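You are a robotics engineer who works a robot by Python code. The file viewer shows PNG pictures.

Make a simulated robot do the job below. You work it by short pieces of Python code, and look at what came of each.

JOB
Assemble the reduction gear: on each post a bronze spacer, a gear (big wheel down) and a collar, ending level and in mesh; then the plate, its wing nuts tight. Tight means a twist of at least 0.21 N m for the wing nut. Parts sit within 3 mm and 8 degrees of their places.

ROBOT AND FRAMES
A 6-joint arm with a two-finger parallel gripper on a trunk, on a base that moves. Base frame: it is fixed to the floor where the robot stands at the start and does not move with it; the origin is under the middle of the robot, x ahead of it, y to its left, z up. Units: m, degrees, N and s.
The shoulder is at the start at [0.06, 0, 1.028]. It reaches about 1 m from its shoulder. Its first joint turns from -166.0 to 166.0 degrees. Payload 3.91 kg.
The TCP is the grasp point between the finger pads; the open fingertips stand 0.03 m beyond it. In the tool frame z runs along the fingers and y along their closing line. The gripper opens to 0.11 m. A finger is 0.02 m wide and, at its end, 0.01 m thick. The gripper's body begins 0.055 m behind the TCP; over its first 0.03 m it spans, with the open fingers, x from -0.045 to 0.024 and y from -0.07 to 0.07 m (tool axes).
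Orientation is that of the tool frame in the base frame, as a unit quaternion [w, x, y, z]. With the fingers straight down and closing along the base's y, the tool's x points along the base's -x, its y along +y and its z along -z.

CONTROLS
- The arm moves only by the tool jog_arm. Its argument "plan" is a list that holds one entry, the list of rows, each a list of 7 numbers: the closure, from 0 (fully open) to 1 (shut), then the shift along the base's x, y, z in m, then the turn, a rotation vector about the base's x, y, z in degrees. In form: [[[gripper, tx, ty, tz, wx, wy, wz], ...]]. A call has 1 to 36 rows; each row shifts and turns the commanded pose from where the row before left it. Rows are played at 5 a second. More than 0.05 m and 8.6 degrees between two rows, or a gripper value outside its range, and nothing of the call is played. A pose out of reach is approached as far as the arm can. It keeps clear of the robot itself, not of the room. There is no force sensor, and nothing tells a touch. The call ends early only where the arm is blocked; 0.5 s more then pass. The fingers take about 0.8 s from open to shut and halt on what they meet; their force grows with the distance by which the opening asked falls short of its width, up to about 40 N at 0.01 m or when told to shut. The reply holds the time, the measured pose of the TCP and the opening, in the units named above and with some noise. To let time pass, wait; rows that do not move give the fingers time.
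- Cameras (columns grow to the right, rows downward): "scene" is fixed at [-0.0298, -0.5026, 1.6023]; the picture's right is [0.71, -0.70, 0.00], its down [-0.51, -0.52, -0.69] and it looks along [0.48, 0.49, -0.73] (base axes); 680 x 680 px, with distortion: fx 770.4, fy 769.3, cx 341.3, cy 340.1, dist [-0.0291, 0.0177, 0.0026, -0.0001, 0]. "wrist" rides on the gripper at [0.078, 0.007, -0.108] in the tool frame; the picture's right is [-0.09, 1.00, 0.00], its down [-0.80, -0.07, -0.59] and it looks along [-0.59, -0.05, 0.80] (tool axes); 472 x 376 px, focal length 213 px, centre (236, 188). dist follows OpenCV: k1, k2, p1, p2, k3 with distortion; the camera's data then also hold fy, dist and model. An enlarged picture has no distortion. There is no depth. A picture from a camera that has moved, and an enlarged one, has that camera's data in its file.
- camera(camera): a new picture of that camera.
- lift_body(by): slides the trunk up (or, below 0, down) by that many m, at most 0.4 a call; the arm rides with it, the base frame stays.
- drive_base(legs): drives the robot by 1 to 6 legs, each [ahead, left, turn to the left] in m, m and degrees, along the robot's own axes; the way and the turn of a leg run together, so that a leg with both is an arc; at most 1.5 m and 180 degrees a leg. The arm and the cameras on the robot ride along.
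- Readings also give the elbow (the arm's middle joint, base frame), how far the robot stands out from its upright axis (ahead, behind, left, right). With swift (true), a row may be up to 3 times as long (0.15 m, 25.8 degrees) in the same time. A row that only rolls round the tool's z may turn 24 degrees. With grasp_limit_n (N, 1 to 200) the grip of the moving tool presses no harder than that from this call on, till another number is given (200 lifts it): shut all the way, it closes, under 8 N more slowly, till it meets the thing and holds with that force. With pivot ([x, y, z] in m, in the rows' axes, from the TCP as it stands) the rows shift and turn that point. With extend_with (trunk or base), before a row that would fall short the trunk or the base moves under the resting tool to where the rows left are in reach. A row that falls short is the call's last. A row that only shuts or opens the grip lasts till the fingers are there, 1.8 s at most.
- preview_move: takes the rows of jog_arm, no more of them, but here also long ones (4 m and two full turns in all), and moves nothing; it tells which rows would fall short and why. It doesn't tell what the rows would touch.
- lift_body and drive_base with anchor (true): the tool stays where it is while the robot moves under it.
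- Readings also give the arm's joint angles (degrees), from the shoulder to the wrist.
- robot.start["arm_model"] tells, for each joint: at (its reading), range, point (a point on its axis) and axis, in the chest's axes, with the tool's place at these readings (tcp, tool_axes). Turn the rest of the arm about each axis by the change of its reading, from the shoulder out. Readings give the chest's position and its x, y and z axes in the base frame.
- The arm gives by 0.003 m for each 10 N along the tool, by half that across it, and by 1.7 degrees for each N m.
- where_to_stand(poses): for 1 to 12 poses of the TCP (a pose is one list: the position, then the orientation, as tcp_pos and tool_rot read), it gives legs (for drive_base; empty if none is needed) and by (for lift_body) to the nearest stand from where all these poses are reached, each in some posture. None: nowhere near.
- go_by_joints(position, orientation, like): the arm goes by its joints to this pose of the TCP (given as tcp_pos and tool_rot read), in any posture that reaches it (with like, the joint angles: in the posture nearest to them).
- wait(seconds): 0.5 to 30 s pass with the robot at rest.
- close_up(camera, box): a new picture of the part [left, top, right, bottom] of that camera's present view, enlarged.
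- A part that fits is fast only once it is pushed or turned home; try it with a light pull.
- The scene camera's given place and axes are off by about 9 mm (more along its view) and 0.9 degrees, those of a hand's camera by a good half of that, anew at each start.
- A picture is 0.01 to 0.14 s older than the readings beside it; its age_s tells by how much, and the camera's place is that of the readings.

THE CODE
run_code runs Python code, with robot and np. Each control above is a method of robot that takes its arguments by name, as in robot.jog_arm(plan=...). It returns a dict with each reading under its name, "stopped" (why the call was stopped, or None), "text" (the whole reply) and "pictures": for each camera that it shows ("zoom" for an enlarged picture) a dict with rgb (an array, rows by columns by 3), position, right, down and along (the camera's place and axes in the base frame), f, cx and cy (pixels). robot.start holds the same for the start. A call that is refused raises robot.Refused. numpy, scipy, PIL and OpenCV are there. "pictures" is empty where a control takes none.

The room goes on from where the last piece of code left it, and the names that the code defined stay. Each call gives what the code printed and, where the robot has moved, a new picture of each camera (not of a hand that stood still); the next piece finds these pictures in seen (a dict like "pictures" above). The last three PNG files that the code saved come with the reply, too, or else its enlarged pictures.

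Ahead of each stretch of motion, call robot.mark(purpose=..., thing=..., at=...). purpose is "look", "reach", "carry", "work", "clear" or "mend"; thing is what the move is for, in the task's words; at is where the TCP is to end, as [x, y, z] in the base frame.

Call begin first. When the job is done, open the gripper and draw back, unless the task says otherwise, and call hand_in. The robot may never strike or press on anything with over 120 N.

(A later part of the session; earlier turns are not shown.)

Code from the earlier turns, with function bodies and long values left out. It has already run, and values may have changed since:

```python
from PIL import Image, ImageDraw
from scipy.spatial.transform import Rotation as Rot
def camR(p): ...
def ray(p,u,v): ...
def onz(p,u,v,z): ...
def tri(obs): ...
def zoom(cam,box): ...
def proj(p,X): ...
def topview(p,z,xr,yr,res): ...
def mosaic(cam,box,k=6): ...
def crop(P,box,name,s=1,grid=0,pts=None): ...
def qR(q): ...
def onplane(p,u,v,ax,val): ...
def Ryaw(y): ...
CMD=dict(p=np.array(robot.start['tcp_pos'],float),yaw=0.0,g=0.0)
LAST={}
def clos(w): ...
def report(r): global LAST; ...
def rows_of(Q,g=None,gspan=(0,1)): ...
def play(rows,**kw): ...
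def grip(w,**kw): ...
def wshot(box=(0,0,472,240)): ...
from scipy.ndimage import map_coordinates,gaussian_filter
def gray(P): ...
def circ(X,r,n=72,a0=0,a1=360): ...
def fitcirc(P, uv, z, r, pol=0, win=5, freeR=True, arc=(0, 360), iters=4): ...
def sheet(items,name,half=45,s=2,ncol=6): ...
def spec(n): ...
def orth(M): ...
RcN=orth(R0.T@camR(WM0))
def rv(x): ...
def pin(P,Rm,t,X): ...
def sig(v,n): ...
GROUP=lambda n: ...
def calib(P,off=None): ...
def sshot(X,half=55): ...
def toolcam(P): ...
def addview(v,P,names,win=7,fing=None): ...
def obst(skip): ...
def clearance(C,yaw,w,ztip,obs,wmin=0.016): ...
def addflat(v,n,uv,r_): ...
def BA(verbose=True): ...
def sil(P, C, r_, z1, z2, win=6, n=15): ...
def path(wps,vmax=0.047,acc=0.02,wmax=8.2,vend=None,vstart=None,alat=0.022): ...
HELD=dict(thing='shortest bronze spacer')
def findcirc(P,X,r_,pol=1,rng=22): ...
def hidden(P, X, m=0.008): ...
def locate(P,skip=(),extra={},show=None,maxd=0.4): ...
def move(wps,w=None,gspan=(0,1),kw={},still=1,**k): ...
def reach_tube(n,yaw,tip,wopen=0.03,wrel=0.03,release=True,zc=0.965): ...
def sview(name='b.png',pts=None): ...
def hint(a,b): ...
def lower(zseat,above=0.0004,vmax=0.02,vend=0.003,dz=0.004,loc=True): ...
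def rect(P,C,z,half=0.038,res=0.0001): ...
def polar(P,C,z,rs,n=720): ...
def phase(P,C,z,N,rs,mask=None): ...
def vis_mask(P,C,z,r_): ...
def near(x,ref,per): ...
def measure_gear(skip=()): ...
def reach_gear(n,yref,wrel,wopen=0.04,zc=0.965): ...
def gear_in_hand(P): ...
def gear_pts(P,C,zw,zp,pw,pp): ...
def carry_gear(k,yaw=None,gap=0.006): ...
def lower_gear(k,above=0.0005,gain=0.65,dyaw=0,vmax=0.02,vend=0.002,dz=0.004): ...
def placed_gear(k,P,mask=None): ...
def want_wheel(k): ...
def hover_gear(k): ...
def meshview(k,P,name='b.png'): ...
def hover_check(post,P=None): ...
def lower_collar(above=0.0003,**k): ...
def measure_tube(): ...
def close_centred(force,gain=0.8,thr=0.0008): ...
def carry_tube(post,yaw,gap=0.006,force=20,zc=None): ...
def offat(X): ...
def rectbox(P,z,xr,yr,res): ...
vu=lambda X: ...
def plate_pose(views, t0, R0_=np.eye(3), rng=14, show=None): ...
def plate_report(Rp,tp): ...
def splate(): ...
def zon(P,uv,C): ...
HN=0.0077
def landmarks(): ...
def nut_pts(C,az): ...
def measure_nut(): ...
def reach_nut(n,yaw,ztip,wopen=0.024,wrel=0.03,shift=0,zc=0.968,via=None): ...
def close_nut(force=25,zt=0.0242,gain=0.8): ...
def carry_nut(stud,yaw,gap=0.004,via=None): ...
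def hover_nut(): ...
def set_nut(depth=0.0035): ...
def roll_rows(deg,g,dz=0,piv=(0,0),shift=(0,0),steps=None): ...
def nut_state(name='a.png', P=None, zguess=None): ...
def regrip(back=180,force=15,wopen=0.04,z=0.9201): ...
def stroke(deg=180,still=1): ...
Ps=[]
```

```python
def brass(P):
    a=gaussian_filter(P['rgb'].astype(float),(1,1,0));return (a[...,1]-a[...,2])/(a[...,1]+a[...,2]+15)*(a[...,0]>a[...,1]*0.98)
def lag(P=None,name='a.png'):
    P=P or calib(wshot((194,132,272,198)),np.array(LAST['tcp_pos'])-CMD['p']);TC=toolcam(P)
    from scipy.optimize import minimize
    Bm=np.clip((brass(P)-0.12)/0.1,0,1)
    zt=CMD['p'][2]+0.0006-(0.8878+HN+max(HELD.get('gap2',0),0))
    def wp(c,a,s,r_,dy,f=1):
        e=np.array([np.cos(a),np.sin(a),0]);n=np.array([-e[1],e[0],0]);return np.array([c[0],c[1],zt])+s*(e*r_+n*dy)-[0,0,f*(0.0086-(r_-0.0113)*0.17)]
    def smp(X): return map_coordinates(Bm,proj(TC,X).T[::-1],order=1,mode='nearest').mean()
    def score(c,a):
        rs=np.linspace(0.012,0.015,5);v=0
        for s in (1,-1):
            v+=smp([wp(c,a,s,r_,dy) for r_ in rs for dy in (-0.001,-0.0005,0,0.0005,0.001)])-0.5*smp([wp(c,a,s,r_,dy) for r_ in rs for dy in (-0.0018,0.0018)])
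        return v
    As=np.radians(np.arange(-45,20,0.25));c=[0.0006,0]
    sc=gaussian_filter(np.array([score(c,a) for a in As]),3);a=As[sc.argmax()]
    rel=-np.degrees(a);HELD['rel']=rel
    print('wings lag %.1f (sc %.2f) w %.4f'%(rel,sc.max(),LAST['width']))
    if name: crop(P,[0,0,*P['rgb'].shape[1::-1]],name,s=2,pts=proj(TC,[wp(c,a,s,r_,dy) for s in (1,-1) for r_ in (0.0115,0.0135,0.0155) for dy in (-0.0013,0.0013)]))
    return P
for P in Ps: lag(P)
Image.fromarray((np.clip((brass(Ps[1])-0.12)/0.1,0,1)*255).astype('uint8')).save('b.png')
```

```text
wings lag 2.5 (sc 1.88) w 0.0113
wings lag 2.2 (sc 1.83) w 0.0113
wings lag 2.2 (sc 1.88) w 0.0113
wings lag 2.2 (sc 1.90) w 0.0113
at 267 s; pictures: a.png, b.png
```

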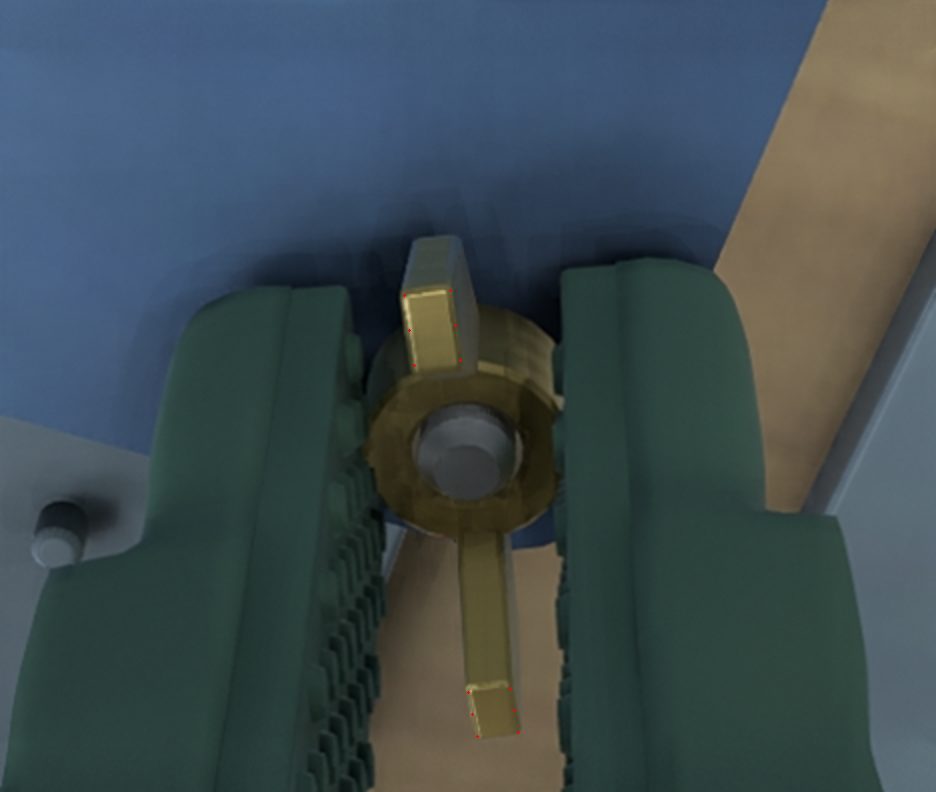

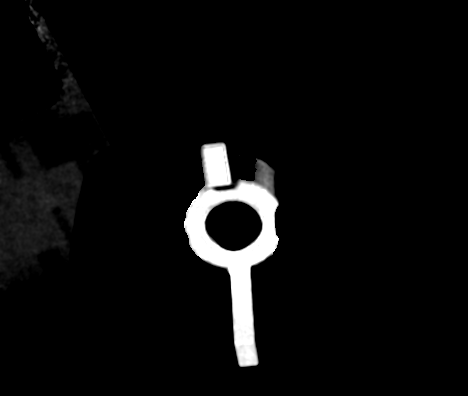

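```python
while CMD['yaw']>-164:
    stroke(20);Ps.append(lag());print(HELD['turned'])
    if HELD['rel']>5 or LAST['width']>0.0118: break
```

```text
t 267.5 cmd [ 0.3699 -0.1275  0.9198] yaw -105.0 err mm [ 0.1 -1.2  2.7] rot err [-0.05  0.25  0.05] w 0.0113 stopped None
  joints [11.4, 25.7, 0.0, 115.1, 0.0, 39.3, 93.7] chest [-0.0001, 0.0009, 1.0282]
wings lag 2.5 (sc 1.78) w 0.0113
1380.0
t 268.3 cmd [ 0.3699 -0.1275  0.9197] yaw -125.0 err mm [ 0.  -1.   2.8] rot err [-0.21  0.15 -0.38] w 0.0113 stopped None
  joints [11.1, 25.7, 0.0, 115.4, -0.5, 38.9, 114.7] chest [-0.0003, 0.0007, 1.0282]
wings lag 2.8 (sc 1.31) w 0.0113
1400.0
t 269.0 cmd [ 0.3699 -0.1275  0.9197] yaw -145.0 err mm [-0.1 -0.9  2.7] rot err [-0.18 -0.18 -0.09] w 0.0113 stopped None
  joints [11.2, 25.6, 0.0, 115.5, -0.4, 38.7, 134.2] chest [0.0001, 0.0007, 1.0281]
wings lag 2.5 (sc 0.92) w 0.0113
1420.0
t 269.9 cmd [ 0.3699 -0.1275  0.9196] yaw -165.0 err mm [ 0.4 -0.8  2.9] rot err [-0.13  0.1  -0.18] w 0.0115 stopped None
  joints [11.2, 25.7, 0.0, 115.3, -0.2, 39.1, 154.2] chest [0.0001, 0.0007, 1.0282]
wings lag 7.5 (sc 1.31) w 0.0115
1440.0
at 270 s; pictures: scene, wrist, a.png
```

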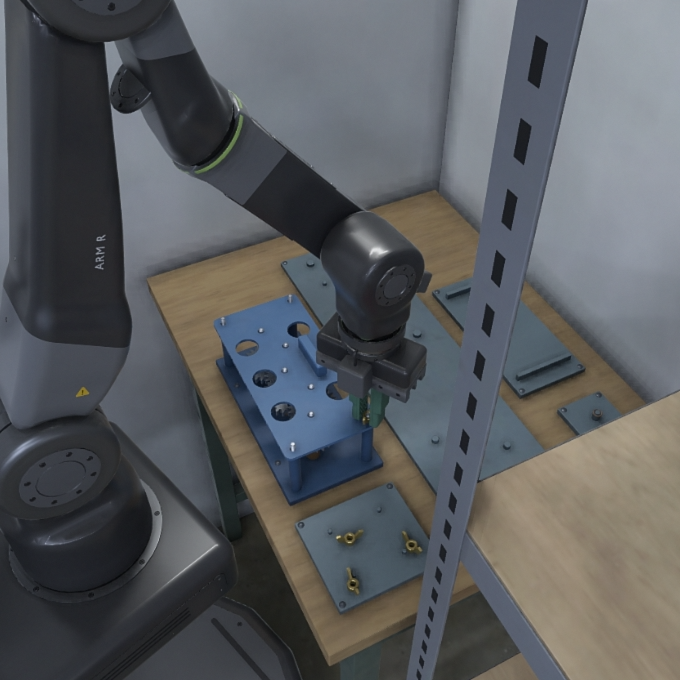

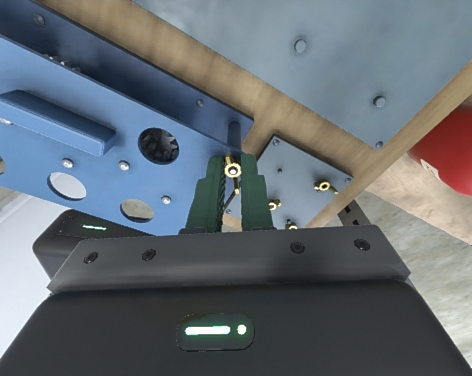

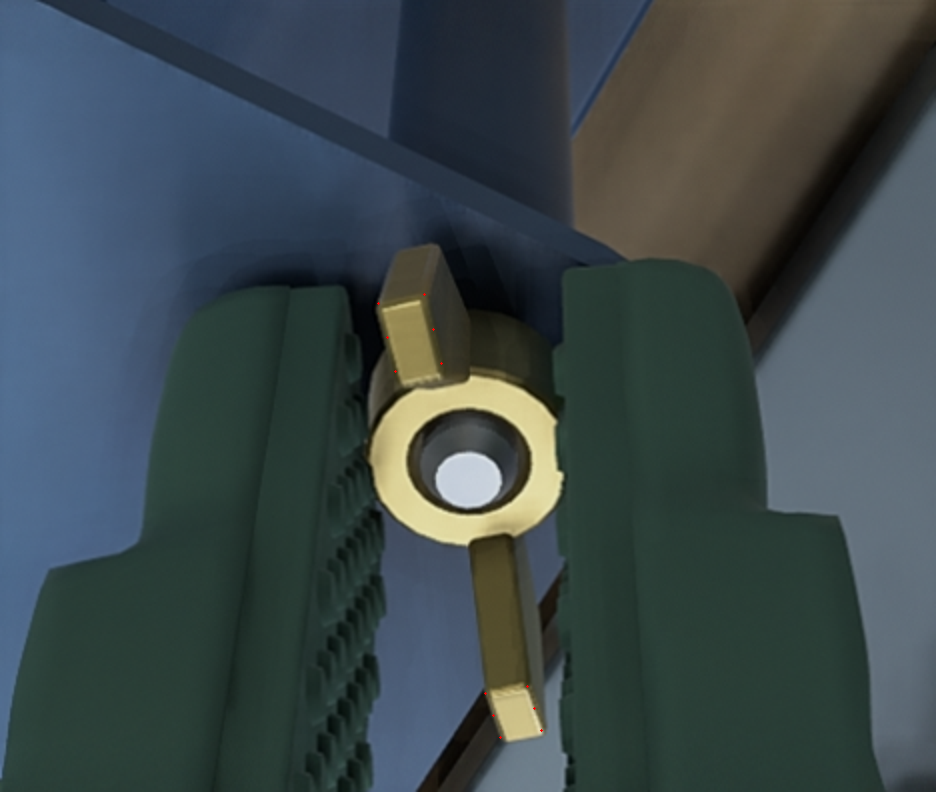

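```python
nut_state(None,Ps[-1])
regrip(back=174)
lag()
for k in range(2):
    stroke(8);Ps.append(lag());print('turned',HELD['turned'],'wing yaw',CMD['yaw']+HELD['rel'])
    if LAST['width']>0.0122: break
```

```text
nut gap over plate -0.14 mm; wings lag the hand by 8.0 deg (sc 3.8); stud in tool [0.23 0.08] fits 0.01/1.00 0.00/1.00 w 0.0115
t 275.0 cmd [ 0.3699 -0.1275  0.9201] yaw 9.0 err mm [ 1.3 -1.9  2. ] rot err [-0.23 -0.02  0.06] w 0.0121 stopped None
  joints [11.2, 25.4, 0.0, 115.4, -0.3, 39.0, -20.0] chest [-0.0001, 0.0007, 1.0282]
wings lag 13.2 (sc 1.41) w 0.0121
t 276.0 cmd [ 0.3699 -0.1275  0.9201] yaw 1.0 err mm [ 1.2 -1.8  1.9] rot err [-0.34 -0.23  0.03] w 0.0121 stopped None
  joints [11.1, 25.4, 0.0, 115.4, -0.5, 39.0, -11.7] chest [-0.0001, 0.0008, 1.0282]
wings lag 20.0 (sc 1.29) w 0.0121
turned 1448.0 wing yaw 20.99999999999997
t 276.6 cmd [ 0.3699 -0.1275  0.9201] yaw -7.0 err mm [ 1.1 -1.9  1.9] rot err [-0.35 -0.09  0.46] w 0.0123 stopped None
  joints [11.1, 25.5, 0.0, 115.3, -0.4, 39.2, -4.3] chest [-0.0001, 0.0007, 1.0282]
wings lag 23.8 (sc 1.08) w 0.0123
turned 1456.0 wing yaw 16.74999999999997
at 277 s; pictures: scene, wrist, a.png
```

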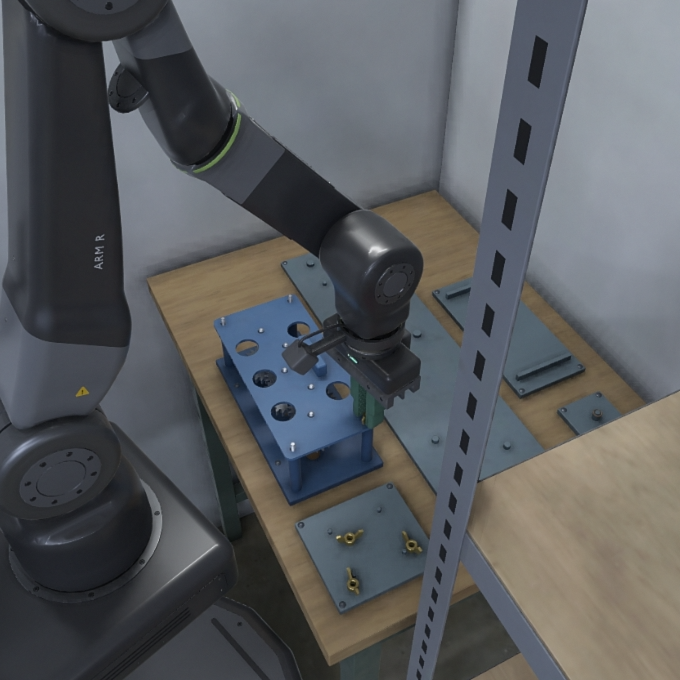

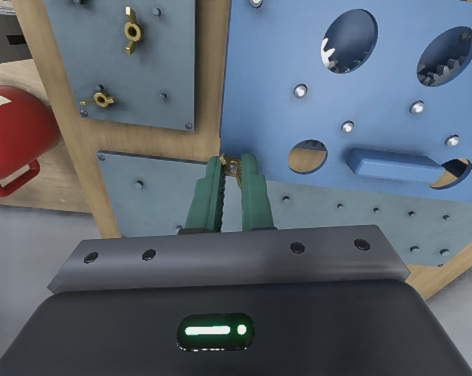

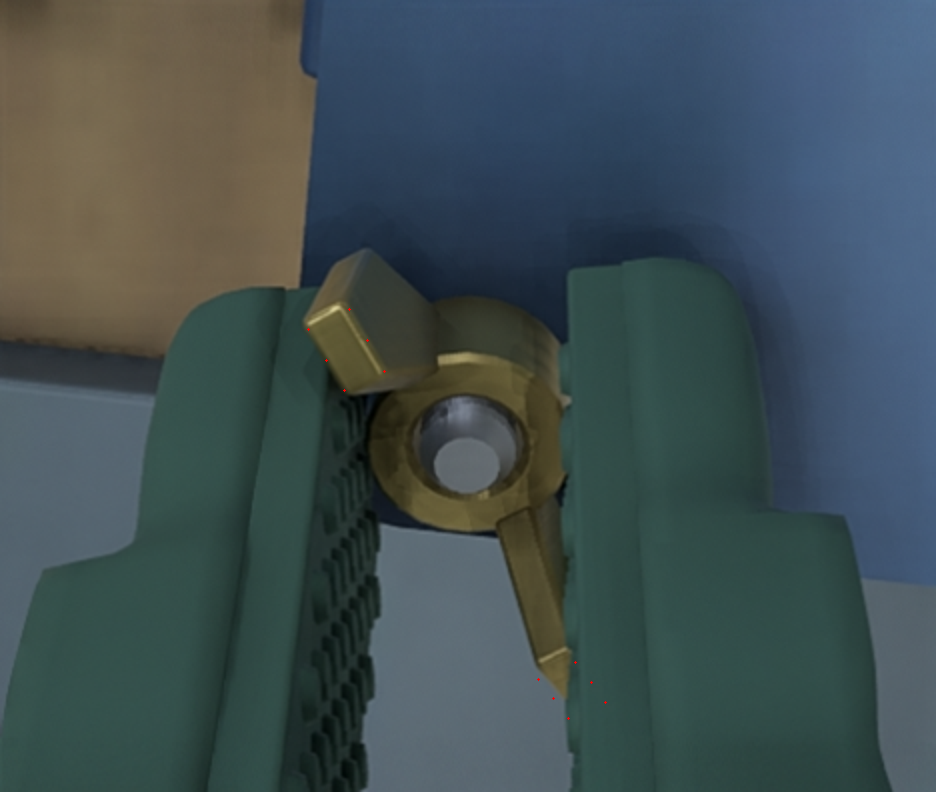

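```python
for k in range(3):
    stroke(6);Ps.append(lag());print('turned',HELD['turned'],'wing yaw',CMD['yaw']+HELD['rel'])
    if LAST['width']>0.0130: break
```

```text
t 277.6 cmd [ 0.3699 -0.1275  0.92  ] yaw -13.0 err mm [ 1.  -1.9  2. ] rot err [-0.14 -0.21  0.37] w 0.0123 stopped None
  joints [11.2, 25.4, 0.0, 115.4, -0.2, 39.0, 1.6] chest [-0.0001, 0.0007, 1.0282]
wings lag 24.0 (sc 1.03) w 0.0123
turned 1462.0 wing yaw 10.999999999999975
t 278.2 cmd [ 0.3699 -0.1275  0.92  ] yaw -19.0 err mm [ 1.1 -1.9  2. ] rot err [-0.26 -0.19  0.24] w 0.0123 stopped None
  joints [11.2, 25.4, 0.0, 115.4, -0.4, 39.0, 7.8] chest [-0.0002, 0.0009, 1.0282]
wings lag 24.2 (sc 1.03) w 0.0123
turned 1468.0 wing yaw 5.249999999999972
t 278.9 cmd [ 0.3699 -0.1275  0.92  ] yaw -25.0 err mm [ 1.1 -1.9  2. ] rot err [-0.27 -0.17  0.4 ] w 0.0123 stopped None
  joints [11.2, 25.4, 0.0, 115.4, -0.4, 39.0, 13.7] chest [-0.0002, 0.0009, 1.0282]
wings lag 24.2 (sc 1.02) w 0.0123
turned 1474.0 wing yaw -0.7500000000000284
at 279 s; pictures: scene, wrist, a.png
```

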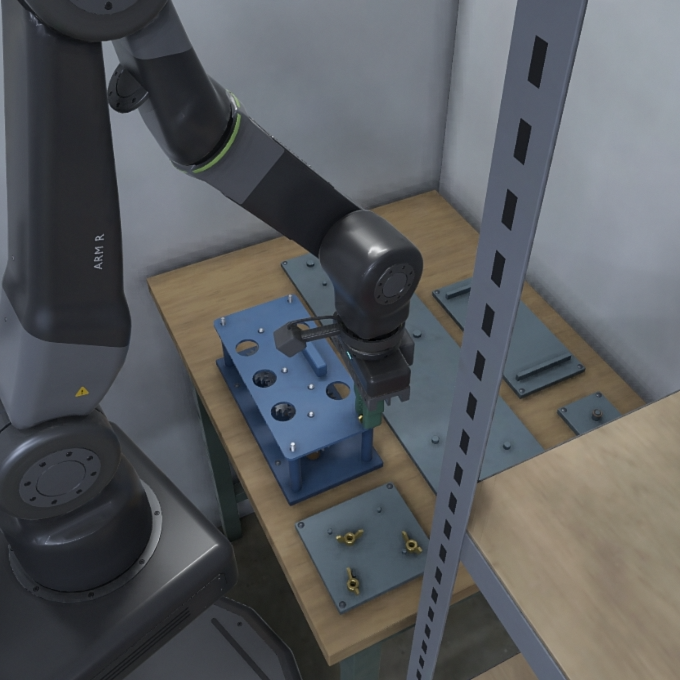

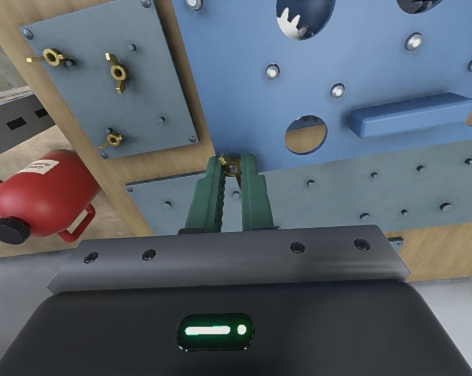

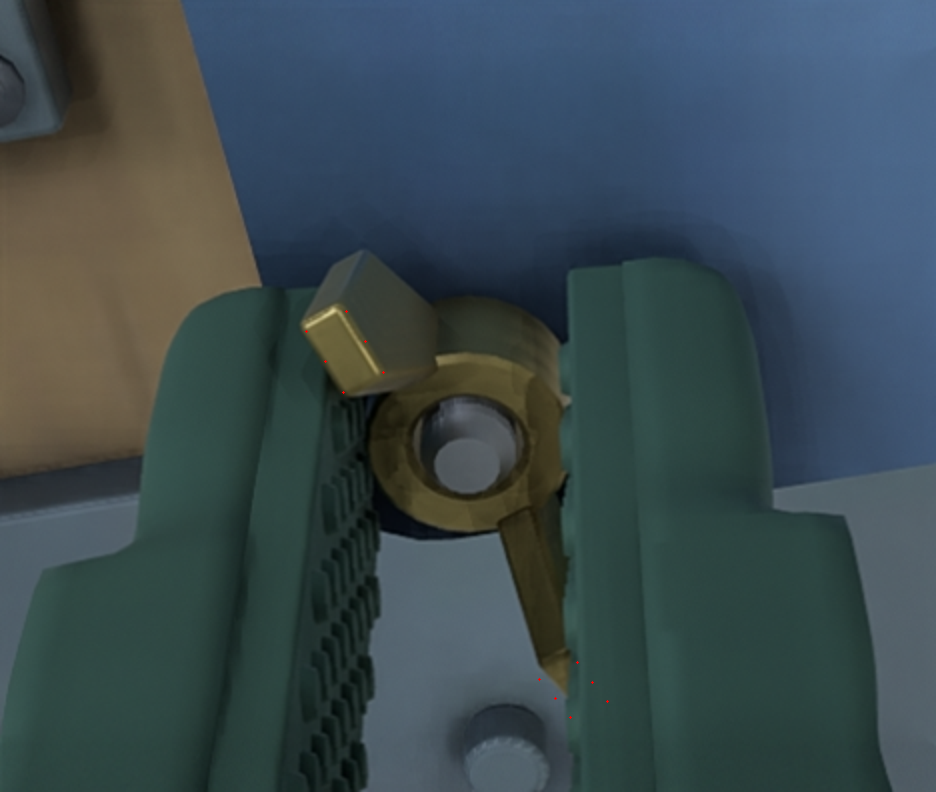

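```python
for P in Ps[-9:]:
    R=P['R'];x=R@[1,0,0];print(np.round(np.degrees(np.arctan2(-x[1],-x[0])),2),end=' ')
mos=np.concatenate([np.asarray(Image.fromarray(P['rgb']).resize((312,264))) for P in Ps[-5:]],1);Image.fromarray(mos).save('a.png')
```

```text
-105.0 -125.0 -145.0 -165.0 1.0 -7.0 -13.0 -19.0 -25.0
at 279 s; pictures: a.png
```

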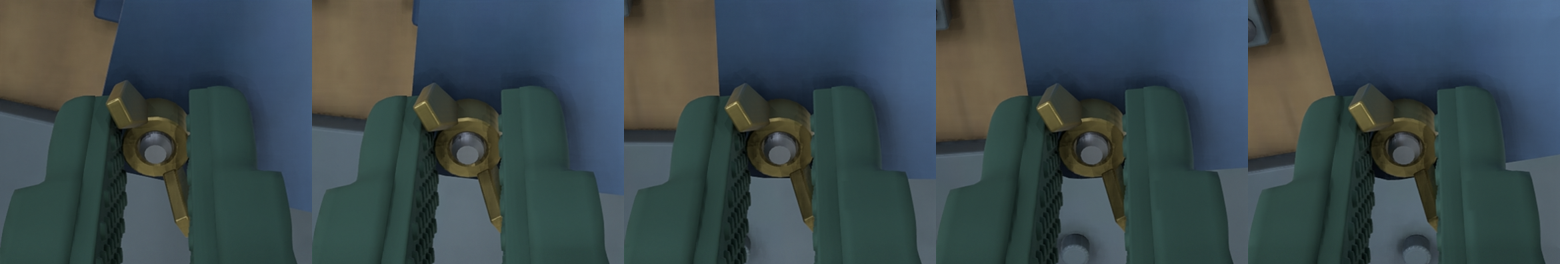

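```python
def edge_yaw(P,rows=range(45,125,2)):
    a=gaussian_filter(P['rgb'].astype(float),(0.7,0.7,0));d=a[...,2]-a[...,0];X=[]
    for r in rows:
        v=d[r,:260];g=np.gradient(v);i=g.argmax();w=np.clip(g[i-4:i+5],0,None)**2;u=(w*np.arange(i-4,i+5)).sum()/w.sum()
        o,dd=ray(P,u,r);X.append(o+dd*(0.8878-o[2])/dd[2])
    X=np.array(X)[:,:2];c=X.mean(0);V=np.linalg.svd(X-c)[2][0];V*=np.sign(V[0])
    return np.degrees(np.arctan2(V[1],V[0])),np.std((X-c)@[-V[1],V[0]])*1e3
for P in Ps[-5:]: print(P['yaw'],np.round(edge_yaw(P),2))
P=locate(calib(wshot((0,0,472,245))),skip=['C'])
```

```text
0.9999999999999716 [-18.04   0.01]
-7.000000000000028 [-18.85   0.01]
-13.000000000000028 [-18.     0.01]
-19.00000000000003 [-18.63   0.  ]
-25.00000000000003 [-18.57   0.  ]
located with {'t4': [-0.0, -2.6], 'n3': [-5.4, -0.5], 'n4': [-1.2, -0.5], 'o5': [0.3, -0.8], 'w3': [0.0, 1.7], 'w4': [1.3, 0.8]}
  true-cmd mm [ 1.15 -1.32  1.85] sd [0.24 0.17 0.34] rot [-0.33 -0.05  0.99]
at 279 s; pictures: 2854_zoom.png, 2855_zoom.png, 2856_zoom.png
```

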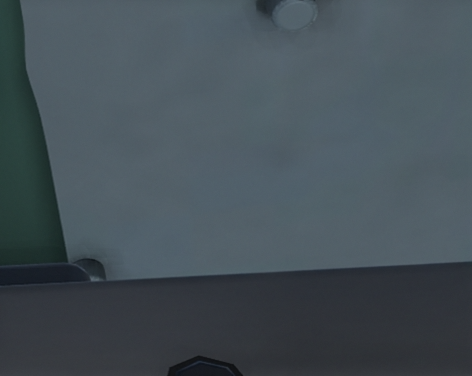

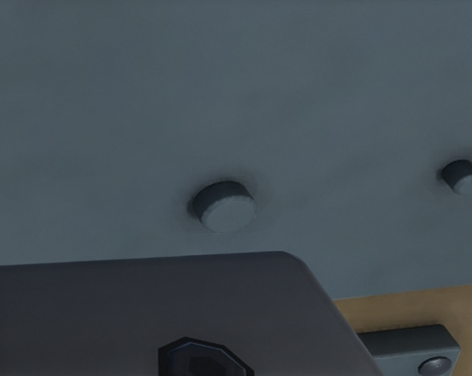

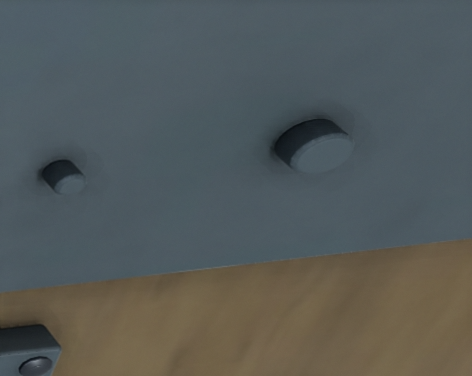

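```python
def give(P):
    Rr=orth(camR(P['raw']))@RcN.T
    a=Rot.from_matrix(Rr@Ryaw(P['yaw']).T).as_rotvec(degrees=True);b=Rot.from_matrix(P['R']@Ryaw(P['yaw']).T).as_rotvec(degrees=True)
    print('reading-cmd',np.round(a,2),'true-cmd',np.round(b,2))
give(P)
print({k:(np.round(v[0],4).tolist(),v[1:]) for k,v in landmarks().items()})
for k in range(4):
    Q=robot.camera(camera='wrist');print({kk:Q[kk] for kk in Q if kk in('tool_rot','joints','arm_joints','opening','width')}, list(Q.keys()) if k==0 else '')
crop(P,[0,0,*P['rgb'].shape[1::-1]],'a.png',s=0.5,pts=proj(P,np.concatenate([circ(v[0],v[1],16) for v in landmarks().values() if (v[0]-P['position'])@P['along']>0.02])))
```

```text
reading-cmd [-0.23 -0.1   0.48] true-cmd [-0.33 -0.05  0.99]
{'t1': ([0.543, 0.2207, 0.8091], (0.0039, 0, 1.5)), 't2': ([0.6791, 0.1775, 0.8091], (0.0039, 0, 1.5)), 't4': ([0.3794, -0.2904, 0.8091], (0.0039, 0, 1.5)), 'n1': ([0.3617, -0.1773, 0.8089], (0.0039, 0, 1.5)), 'n2': ([0.2496, -0.1415, 0.8088], (0.0039, 0, 1.5)), 'n3': ([0.2168, -0.2442, 0.8089], (0.0039, 0, 1.5)), 'n4': ([0.3289, -0.2799, 0.809], (0.0039, 0, 1.5)), 'A': ([0.3475, 0.1134, 0.8974], (0.00195, -1, 0.6)), 'B': ([0.4387, 0.0842, 0.8975], (0.00195, -1, 0.6)), 'C': ([0.3708, -0.1287, 0.8974], (0.00195, -1, 0.6)), 'D': ([0.2795, -0.0997, 0.8974], (0.00195, -1, 0.6)), 'o1': ([0.4105, 0.0365, 0.8879], (0.01486, 0, 0.4)), 'o2': ([0.342, 0.0583, 0.8878], (0.01486, 0, 0.4)), 'o3': ([0.3245, 0.0034, 0.8878], (0.01486, 0, 0.4)), 'o5': ([0.3755, -0.0732, 0.8878], (0.01486, 0, 0.4)), 'o4': ([0.3071, -0.0515, 0.8878], (0.01486, 0, 0.4)), 'w2': ([0.3196, -0.2501, 0.8162], (0.0038, 1, 0.8)), 'w3': ([0.2393, -0.2373, 0.8162], (0.0038, 1, 0.8)), 'w4': ([0.2757, -0.1954, 0.8162], (0.0038, 1, 0.8))}
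{} ['stopped', 'text', 'taken', 'pictures']
{} 
{} 
{}
at 279 s; pictures: a.png
```

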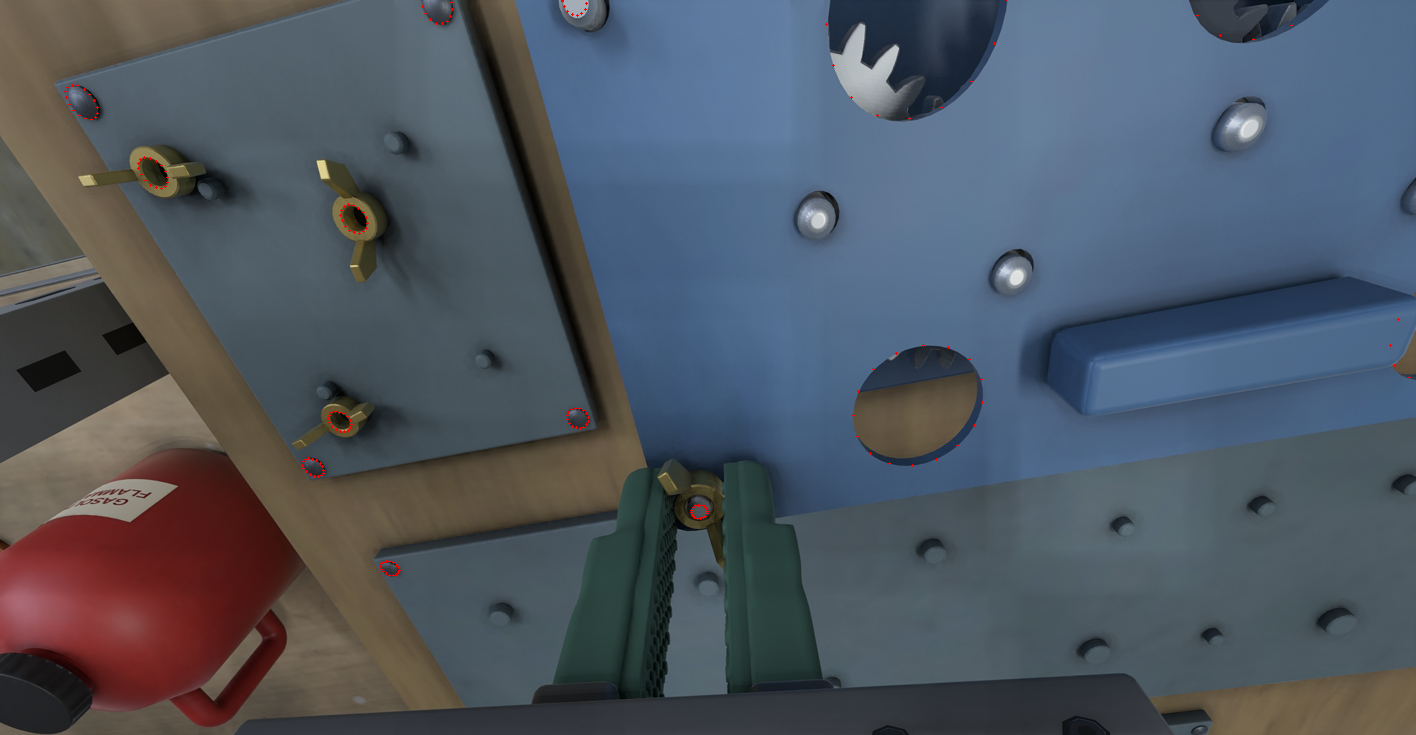

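```python
stroke(10,still=2);Ps.append(lag());print('turned',HELD['turned'],'wing yaw',CMD['yaw']+HELD['rel'])
P=locate(calib(wshot((0,0,472,245))),skip=['C']);give(P)
```

```text
t 279.8 cmd [ 0.3699 -0.1275  0.92  ] yaw -35.0 err mm [ 1.1 -1.8  2. ] rot err [-0.22  0.07  0.45] w 0.0123 stopped None
  joints [11.1, 25.5, 0.0, 115.4, -0.5, 39.0, 23.8] chest [-0.0002, 0.0009, 1.0282]
wings lag 24.2 (sc 1.00) w 0.0123
turned 1484.0 wing yaw -10.750000000000028
located with {'n3': [-4.9, -0.0], 'D': [-0.4, -1.1], 'o5': [-0.2, 0.2], 'w3': [0.5, 0.5], 'w4': [1.7, 0.0]}
  true-cmd mm [ 0.86 -1.29  2.22] sd [0.12 0.11 0.22] rot [-0.36 -0.12  0.41]
reading-cmd [-0.36 -0.08  0.35] true-cmd [-0.36 -0.12  0.41]
at 280 s; pictures: scene, wrist, a.png
```

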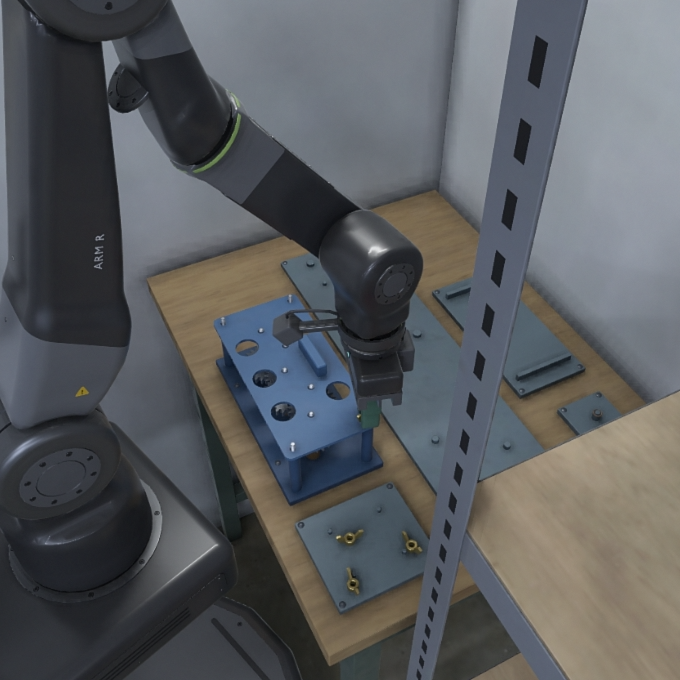

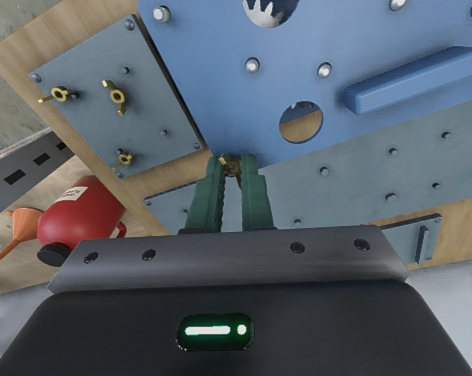

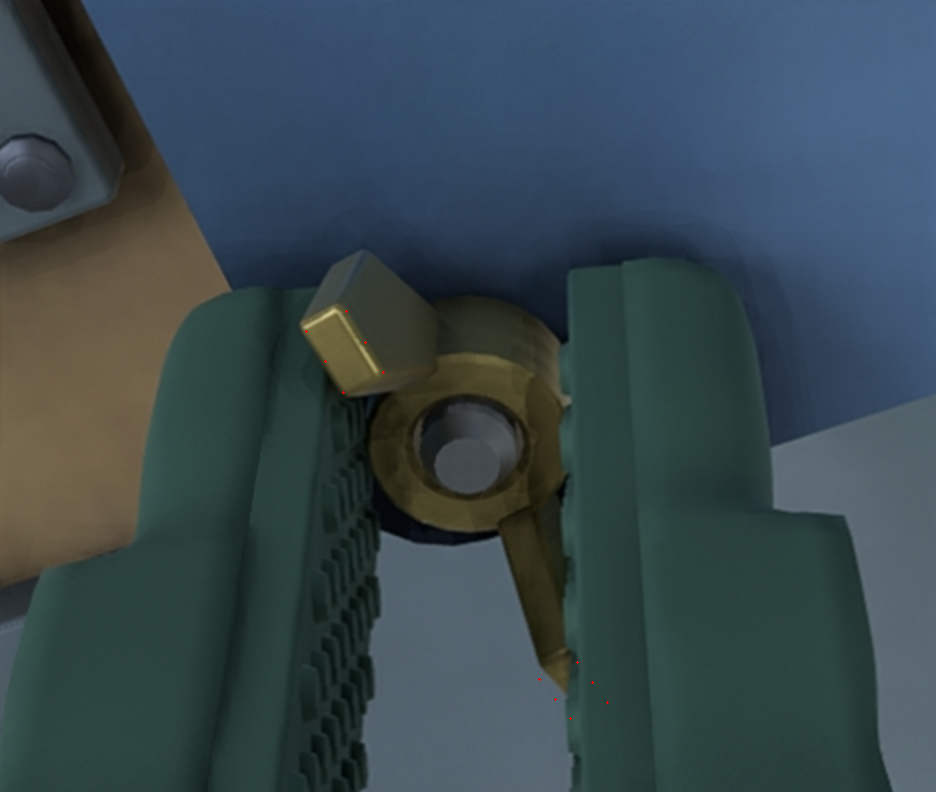

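```python
for k in range(3):
    stroke(12);Ps.append(lag());print('turned',HELD['turned'],'wing yaw',CMD['yaw']+HELD['rel'])
    if LAST['width']>0.0127 or HELD['rel']>26: break
P=locate(calib(wshot((0,0,472,245))),skip=['C']);give(P)
```

```text
t 280.6 cmd [ 0.3699 -0.1275  0.9199] yaw -47.0 err mm [ 1.2 -1.8  2.1] rot err [-0.32  0.14  0.48] w 0.0124 stopped None
  joints [11.0, 25.5, 0.0, 115.4, -0.6, 39.1, 36.0] chest [-0.0004, 0.0007, 1.0282]
wings lag 24.5 (sc 0.98) w 0.0124
turned 1496.0 wing yaw -22.50000000000003
t 281.3 cmd [ 0.3699 -0.1275  0.9199] yaw -59.0 err mm [ 1.1 -1.8  2. ] rot err [-0.16 -0.04  0.33] w 0.0124 stopped None
  joints [11.2, 25.4, 0.0, 115.4, -0.3, 39.0, 47.8] chest [-0.0002, 0.0009, 1.0282]
wings lag 24.8 (sc 0.95) w 0.0124
turned 1508.0 wing yaw -34.25000000000003
t 282.0 cmd [ 0.3699 -0.1275  0.9199] yaw -71.0 err mm [ 1.2 -1.8  2. ] rot err [-0.35  0.11  0.38] w 0.0124 stopped None
  joints [11.1, 25.5, 0.0, 115.4, -0.5, 39.1, 60.0] chest [-0.0003, 0.0007, 1.0282]
wings lag 24.8 (sc 0.91) w 0.0124
turned 1520.0 wing yaw -46.25000000000003
located with {'n3': [-1.5, 2.3], 'D': [-1.0, -0.5], 'o5': [-0.3, 0.2], 'w3': [1.0, 0.0], 'w4': [1.4, -0.4]}
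  true-cmd mm [ 0.82 -1.44  2.11] sd [0.14 0.12 0.29] rot [-0.3  -0.05  1.28]
reading-cmd [-0.31  0.04  0.29] true-cmd [-0.3  -0.05  1.28]
at 282 s; pictures: scene, wrist, a.png
```

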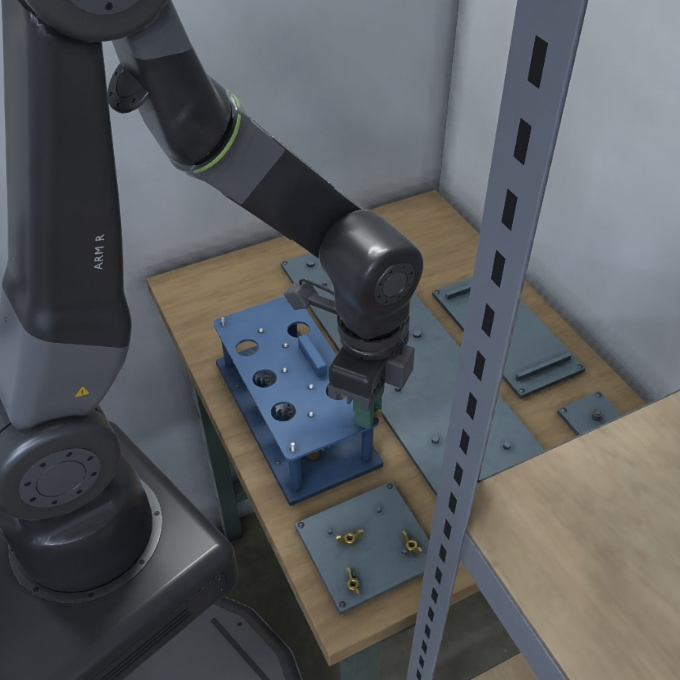

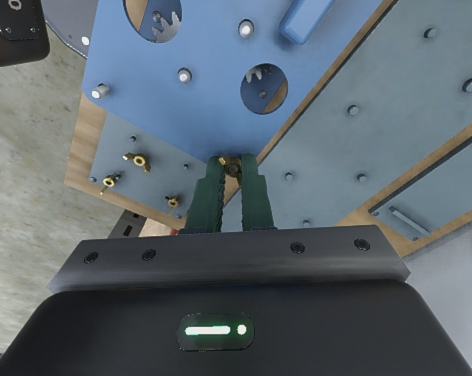

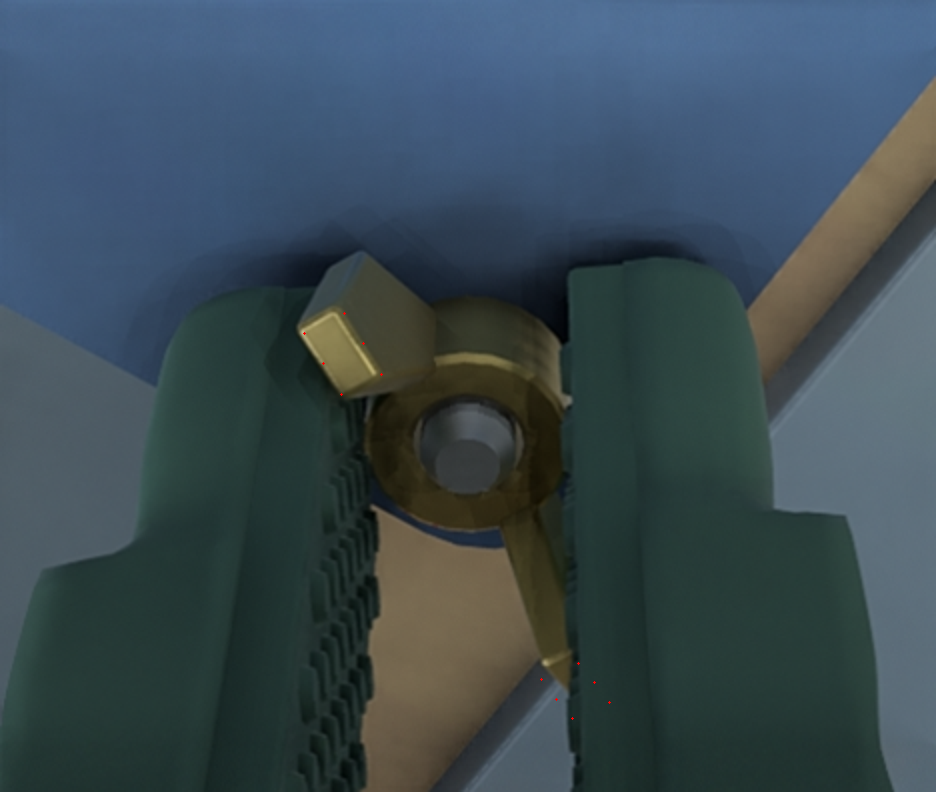

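```python
def stroke(deg=180,still=1,**kw):
    play(roll_rows(-deg,1.0,dz=-deg/360*0.001)+[[1.0,0,0,0,0,0,0]]*still,**kw);HELD['turned']+=deg
for k in range(4):
    stroke(12,grasp_limit_n=12);Ps.append(lag());print('turned',HELD['turned'],'wing yaw',CMD['yaw']+HELD['rel'])
    if LAST['width']>0.0129 or HELD['rel']>27: break
```

```text
t 282.7 cmd [ 0.3699 -0.1275  0.9198] yaw -83.0 err mm [ 1.2 -1.8  2.1] rot err [-0.41  0.06  0.38] w 0.0124 stopped None
  joints [11.1, 25.5, 0.0, 115.3, -0.5, 39.2, 71.9] chest [-0.0002, 0.0009, 1.0282]
wings lag 24.8 (sc 0.95) w 0.0124
turned 1532.0 wing yaw -58.25000000000003
t 283.4 cmd [ 0.3699 -0.1275  0.9198] yaw -95.0 err mm [ 1.2 -1.8  2.1] rot err [-0.16  0.01  0.38] w 0.0127 stopped None
  joints [11.1, 25.4, 0.0, 115.4, -0.4, 39.1, 83.8] chest [-0.0001, 0.0004, 1.0281]
wings lag 25.0 (sc 0.96) w 0.0127
turned 1544.0 wing yaw -70.00000000000003
t 284.1 cmd [ 0.3699 -0.1275  0.9198] yaw -107.0 err mm [ 1.1 -1.8  2.1] rot err [-0.28 -0.2   0.42] w 0.0128 stopped None
  joints [11.1, 25.4, 0.0, 115.5, -0.3, 38.8, 95.7] chest [-0.0002, 0.0005, 1.0282]
wings lag 25.2 (sc 0.99) w 0.0128
turned 1556.0 wing yaw -81.75000000000003
t 285.2 cmd [ 0.3699 -0.1275  0.9197] yaw -119.0 err mm [ 1.2 -1.7  2.2] rot err [-0.16  0.04  0.24] w 0.0127 stopped None
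  joints [11.0, 25.5, 0.0, 115.4, -0.5, 39.0, 108.1] chest [-0.0002, 0.0004, 1.0282]
wings lag 25.2 (sc 0.96) w 0.0127
turned 1568.0 wing yaw -93.75000000000003
at 285 s; pictures: scene, wrist, a.png
```

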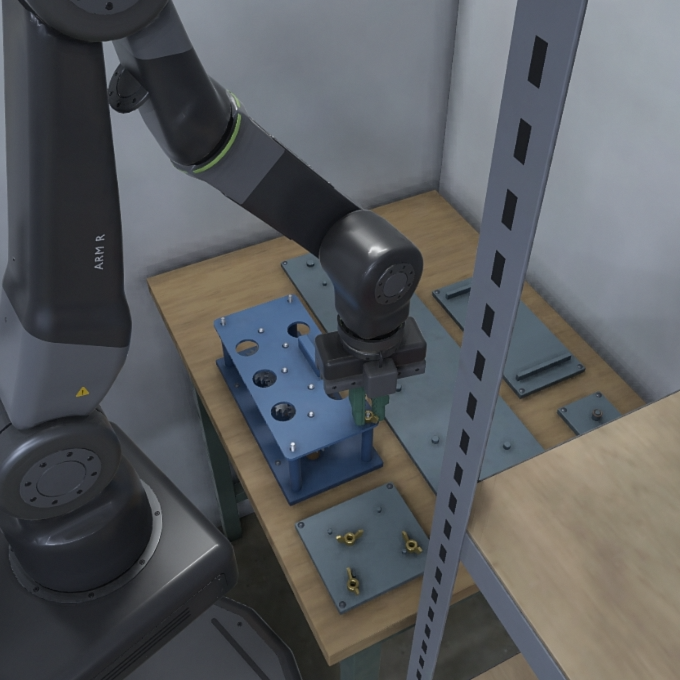

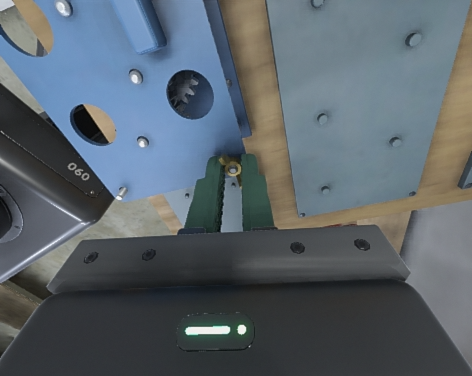

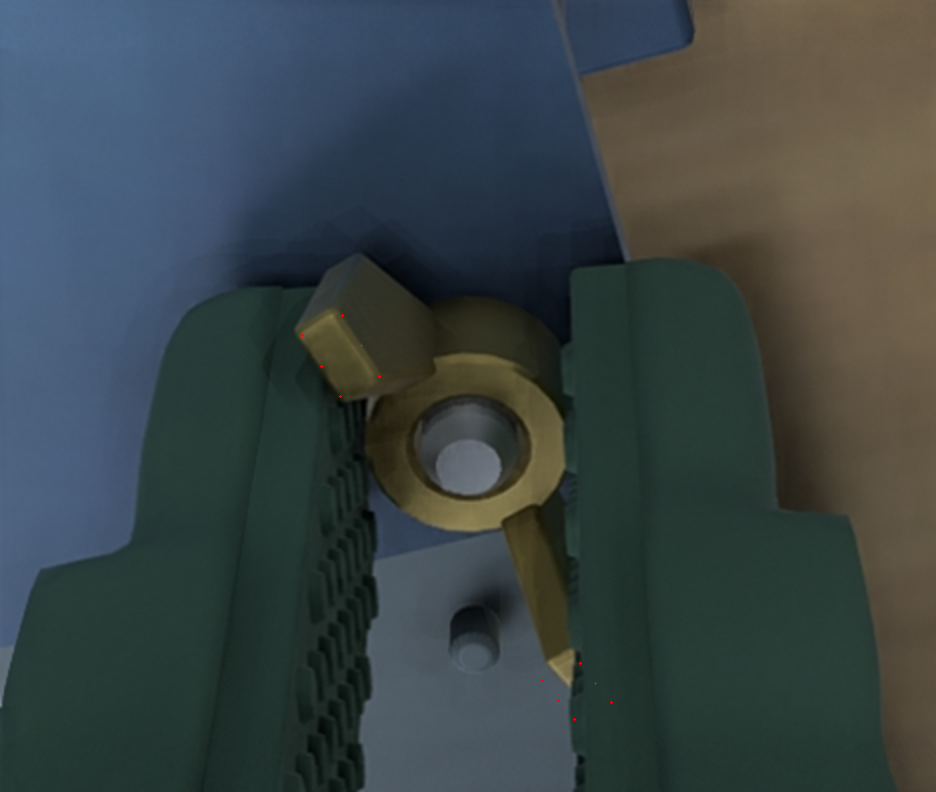

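```python
HELD['gap']=-0.0003
rel=HELD['rel']
for P in [Ps[-1],Ps[-2],Ps[-9],Ps[-10],Ps[-11],Ps[-12],Ps[-13]]:
    HELD['gap']=-0.0003;print(P['yaw'],end=' ');nut_state(None,P)
HELD['rel']=rel
Q=sshot(np.array([0.3708,-0.1287,0.875]),45);crop(Q,[0,0,540,540],'b.png',s=1.8)
```

```text
-119.00000000000003 nut gap over plate -0.34 mm; wings lag the hand by 27.2 deg (sc 1.3); stud in tool [1.04 0.15] fits 0.03/1.00 0.03/0.99 w 0.0127
-107.00000000000003 nut gap over plate -0.37 mm; wings lag the hand by 27.0 deg (sc 1.1); stud in tool [1.06 0.12] fits 0.25/0.85 0.25/0.86 w 0.0127
-25.00000000000003 nut gap over plate -0.16 mm; wings lag the hand by 25.0 deg (sc 1.2); stud in tool [1.15 0.08] fits 0.01/0.92 0.06/0.94 w 0.0127
-19.00000000000003 nut gap over plate -0.17 mm; wings lag the hand by 25.0 deg (sc 1.0); stud in tool [1.15 0.08] fits 0.01/0.96 0.03/0.92 w 0.0127
-13.000000000000028 nut gap over plate -0.13 mm; wings lag the hand by 24.5 deg (sc 1.0); stud in tool [1.17 0.07] fits 0.01/0.98 0.09/0.88 w 0.0127
-7.000000000000028 nut gap over plate -0.07 mm; wings lag the hand by 24.0 deg (sc 0.9); stud in tool [1.18 0.05] fits 0.03/0.98 0.23/0.88 w 0.0127
0.9999999999999716 nut gap over plate -0.12 mm; wings lag the hand by 20.2 deg (sc 1.3); stud in tool [1.34 0.05] fits 0.01/0.98 0.04/0.89 w 0.0127
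at 285 s; pictures: b.png
```

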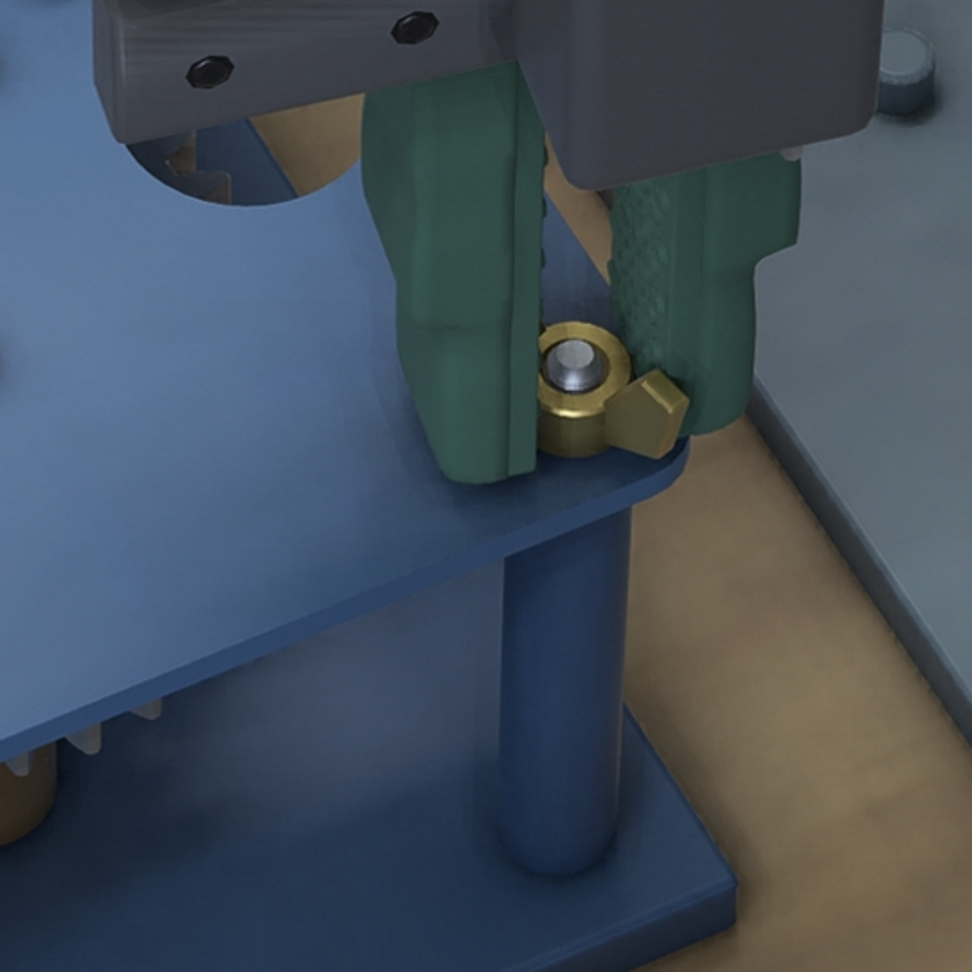

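```python
for k in range(3):
    stroke(15);Ps.append(lag());print('turned',HELD['turned'],'wing yaw',CMD['yaw']+HELD['rel'])
    if LAST['width']>0.0134 or HELD['rel']>28: break
```

```text
t 286.0 cmd [ 0.3699 -0.1275  0.9197] yaw -134.0 err mm [ 1.2 -1.7  2.2] rot err [-0.27 -0.24  0.88] w 0.013 stopped None
  joints [11.1, 25.4, 0.0, 115.5, -0.4, 38.8, 122.5] chest [-0.0002, 0.0006, 1.0282]
wings lag 26.3 (sc 0.97) w 0.0130
turned 1583.0 wing yaw -107.75000000000003
t 286.8 cmd [ 0.3699 -0.1275  0.9197] yaw -149.0 err mm [ 1.4 -1.7  2.1] rot err [0.  0.  0.8] w 0.0134 stopped None
  joints [11.2, 25.5, 0.0, 115.2, -0.2, 39.2, 137.2] chest [-0.0002, 0.0009, 1.0282]
wings lag 26.8 (sc 0.96) w 0.0134
turned 1598.0 wing yaw -122.25000000000003
t 287.5 cmd [ 0.3699 -0.1275  0.9196] yaw -164.0 err mm [ 1.4 -1.7  2.2] rot err [-0.21 -0.15  0.68] w 0.0135 stopped None
  joints [11.1, 25.4, 0.0, 115.4, -0.3, 39.0, 152.4] chest [-0.0, 0.0007, 1.0282]
wings lag 26.8 (sc 0.95) w 0.0135
turned 1613.0 wing yaw -137.25000000000003
at 287 s; pictures: scene, wrist, a.png
```

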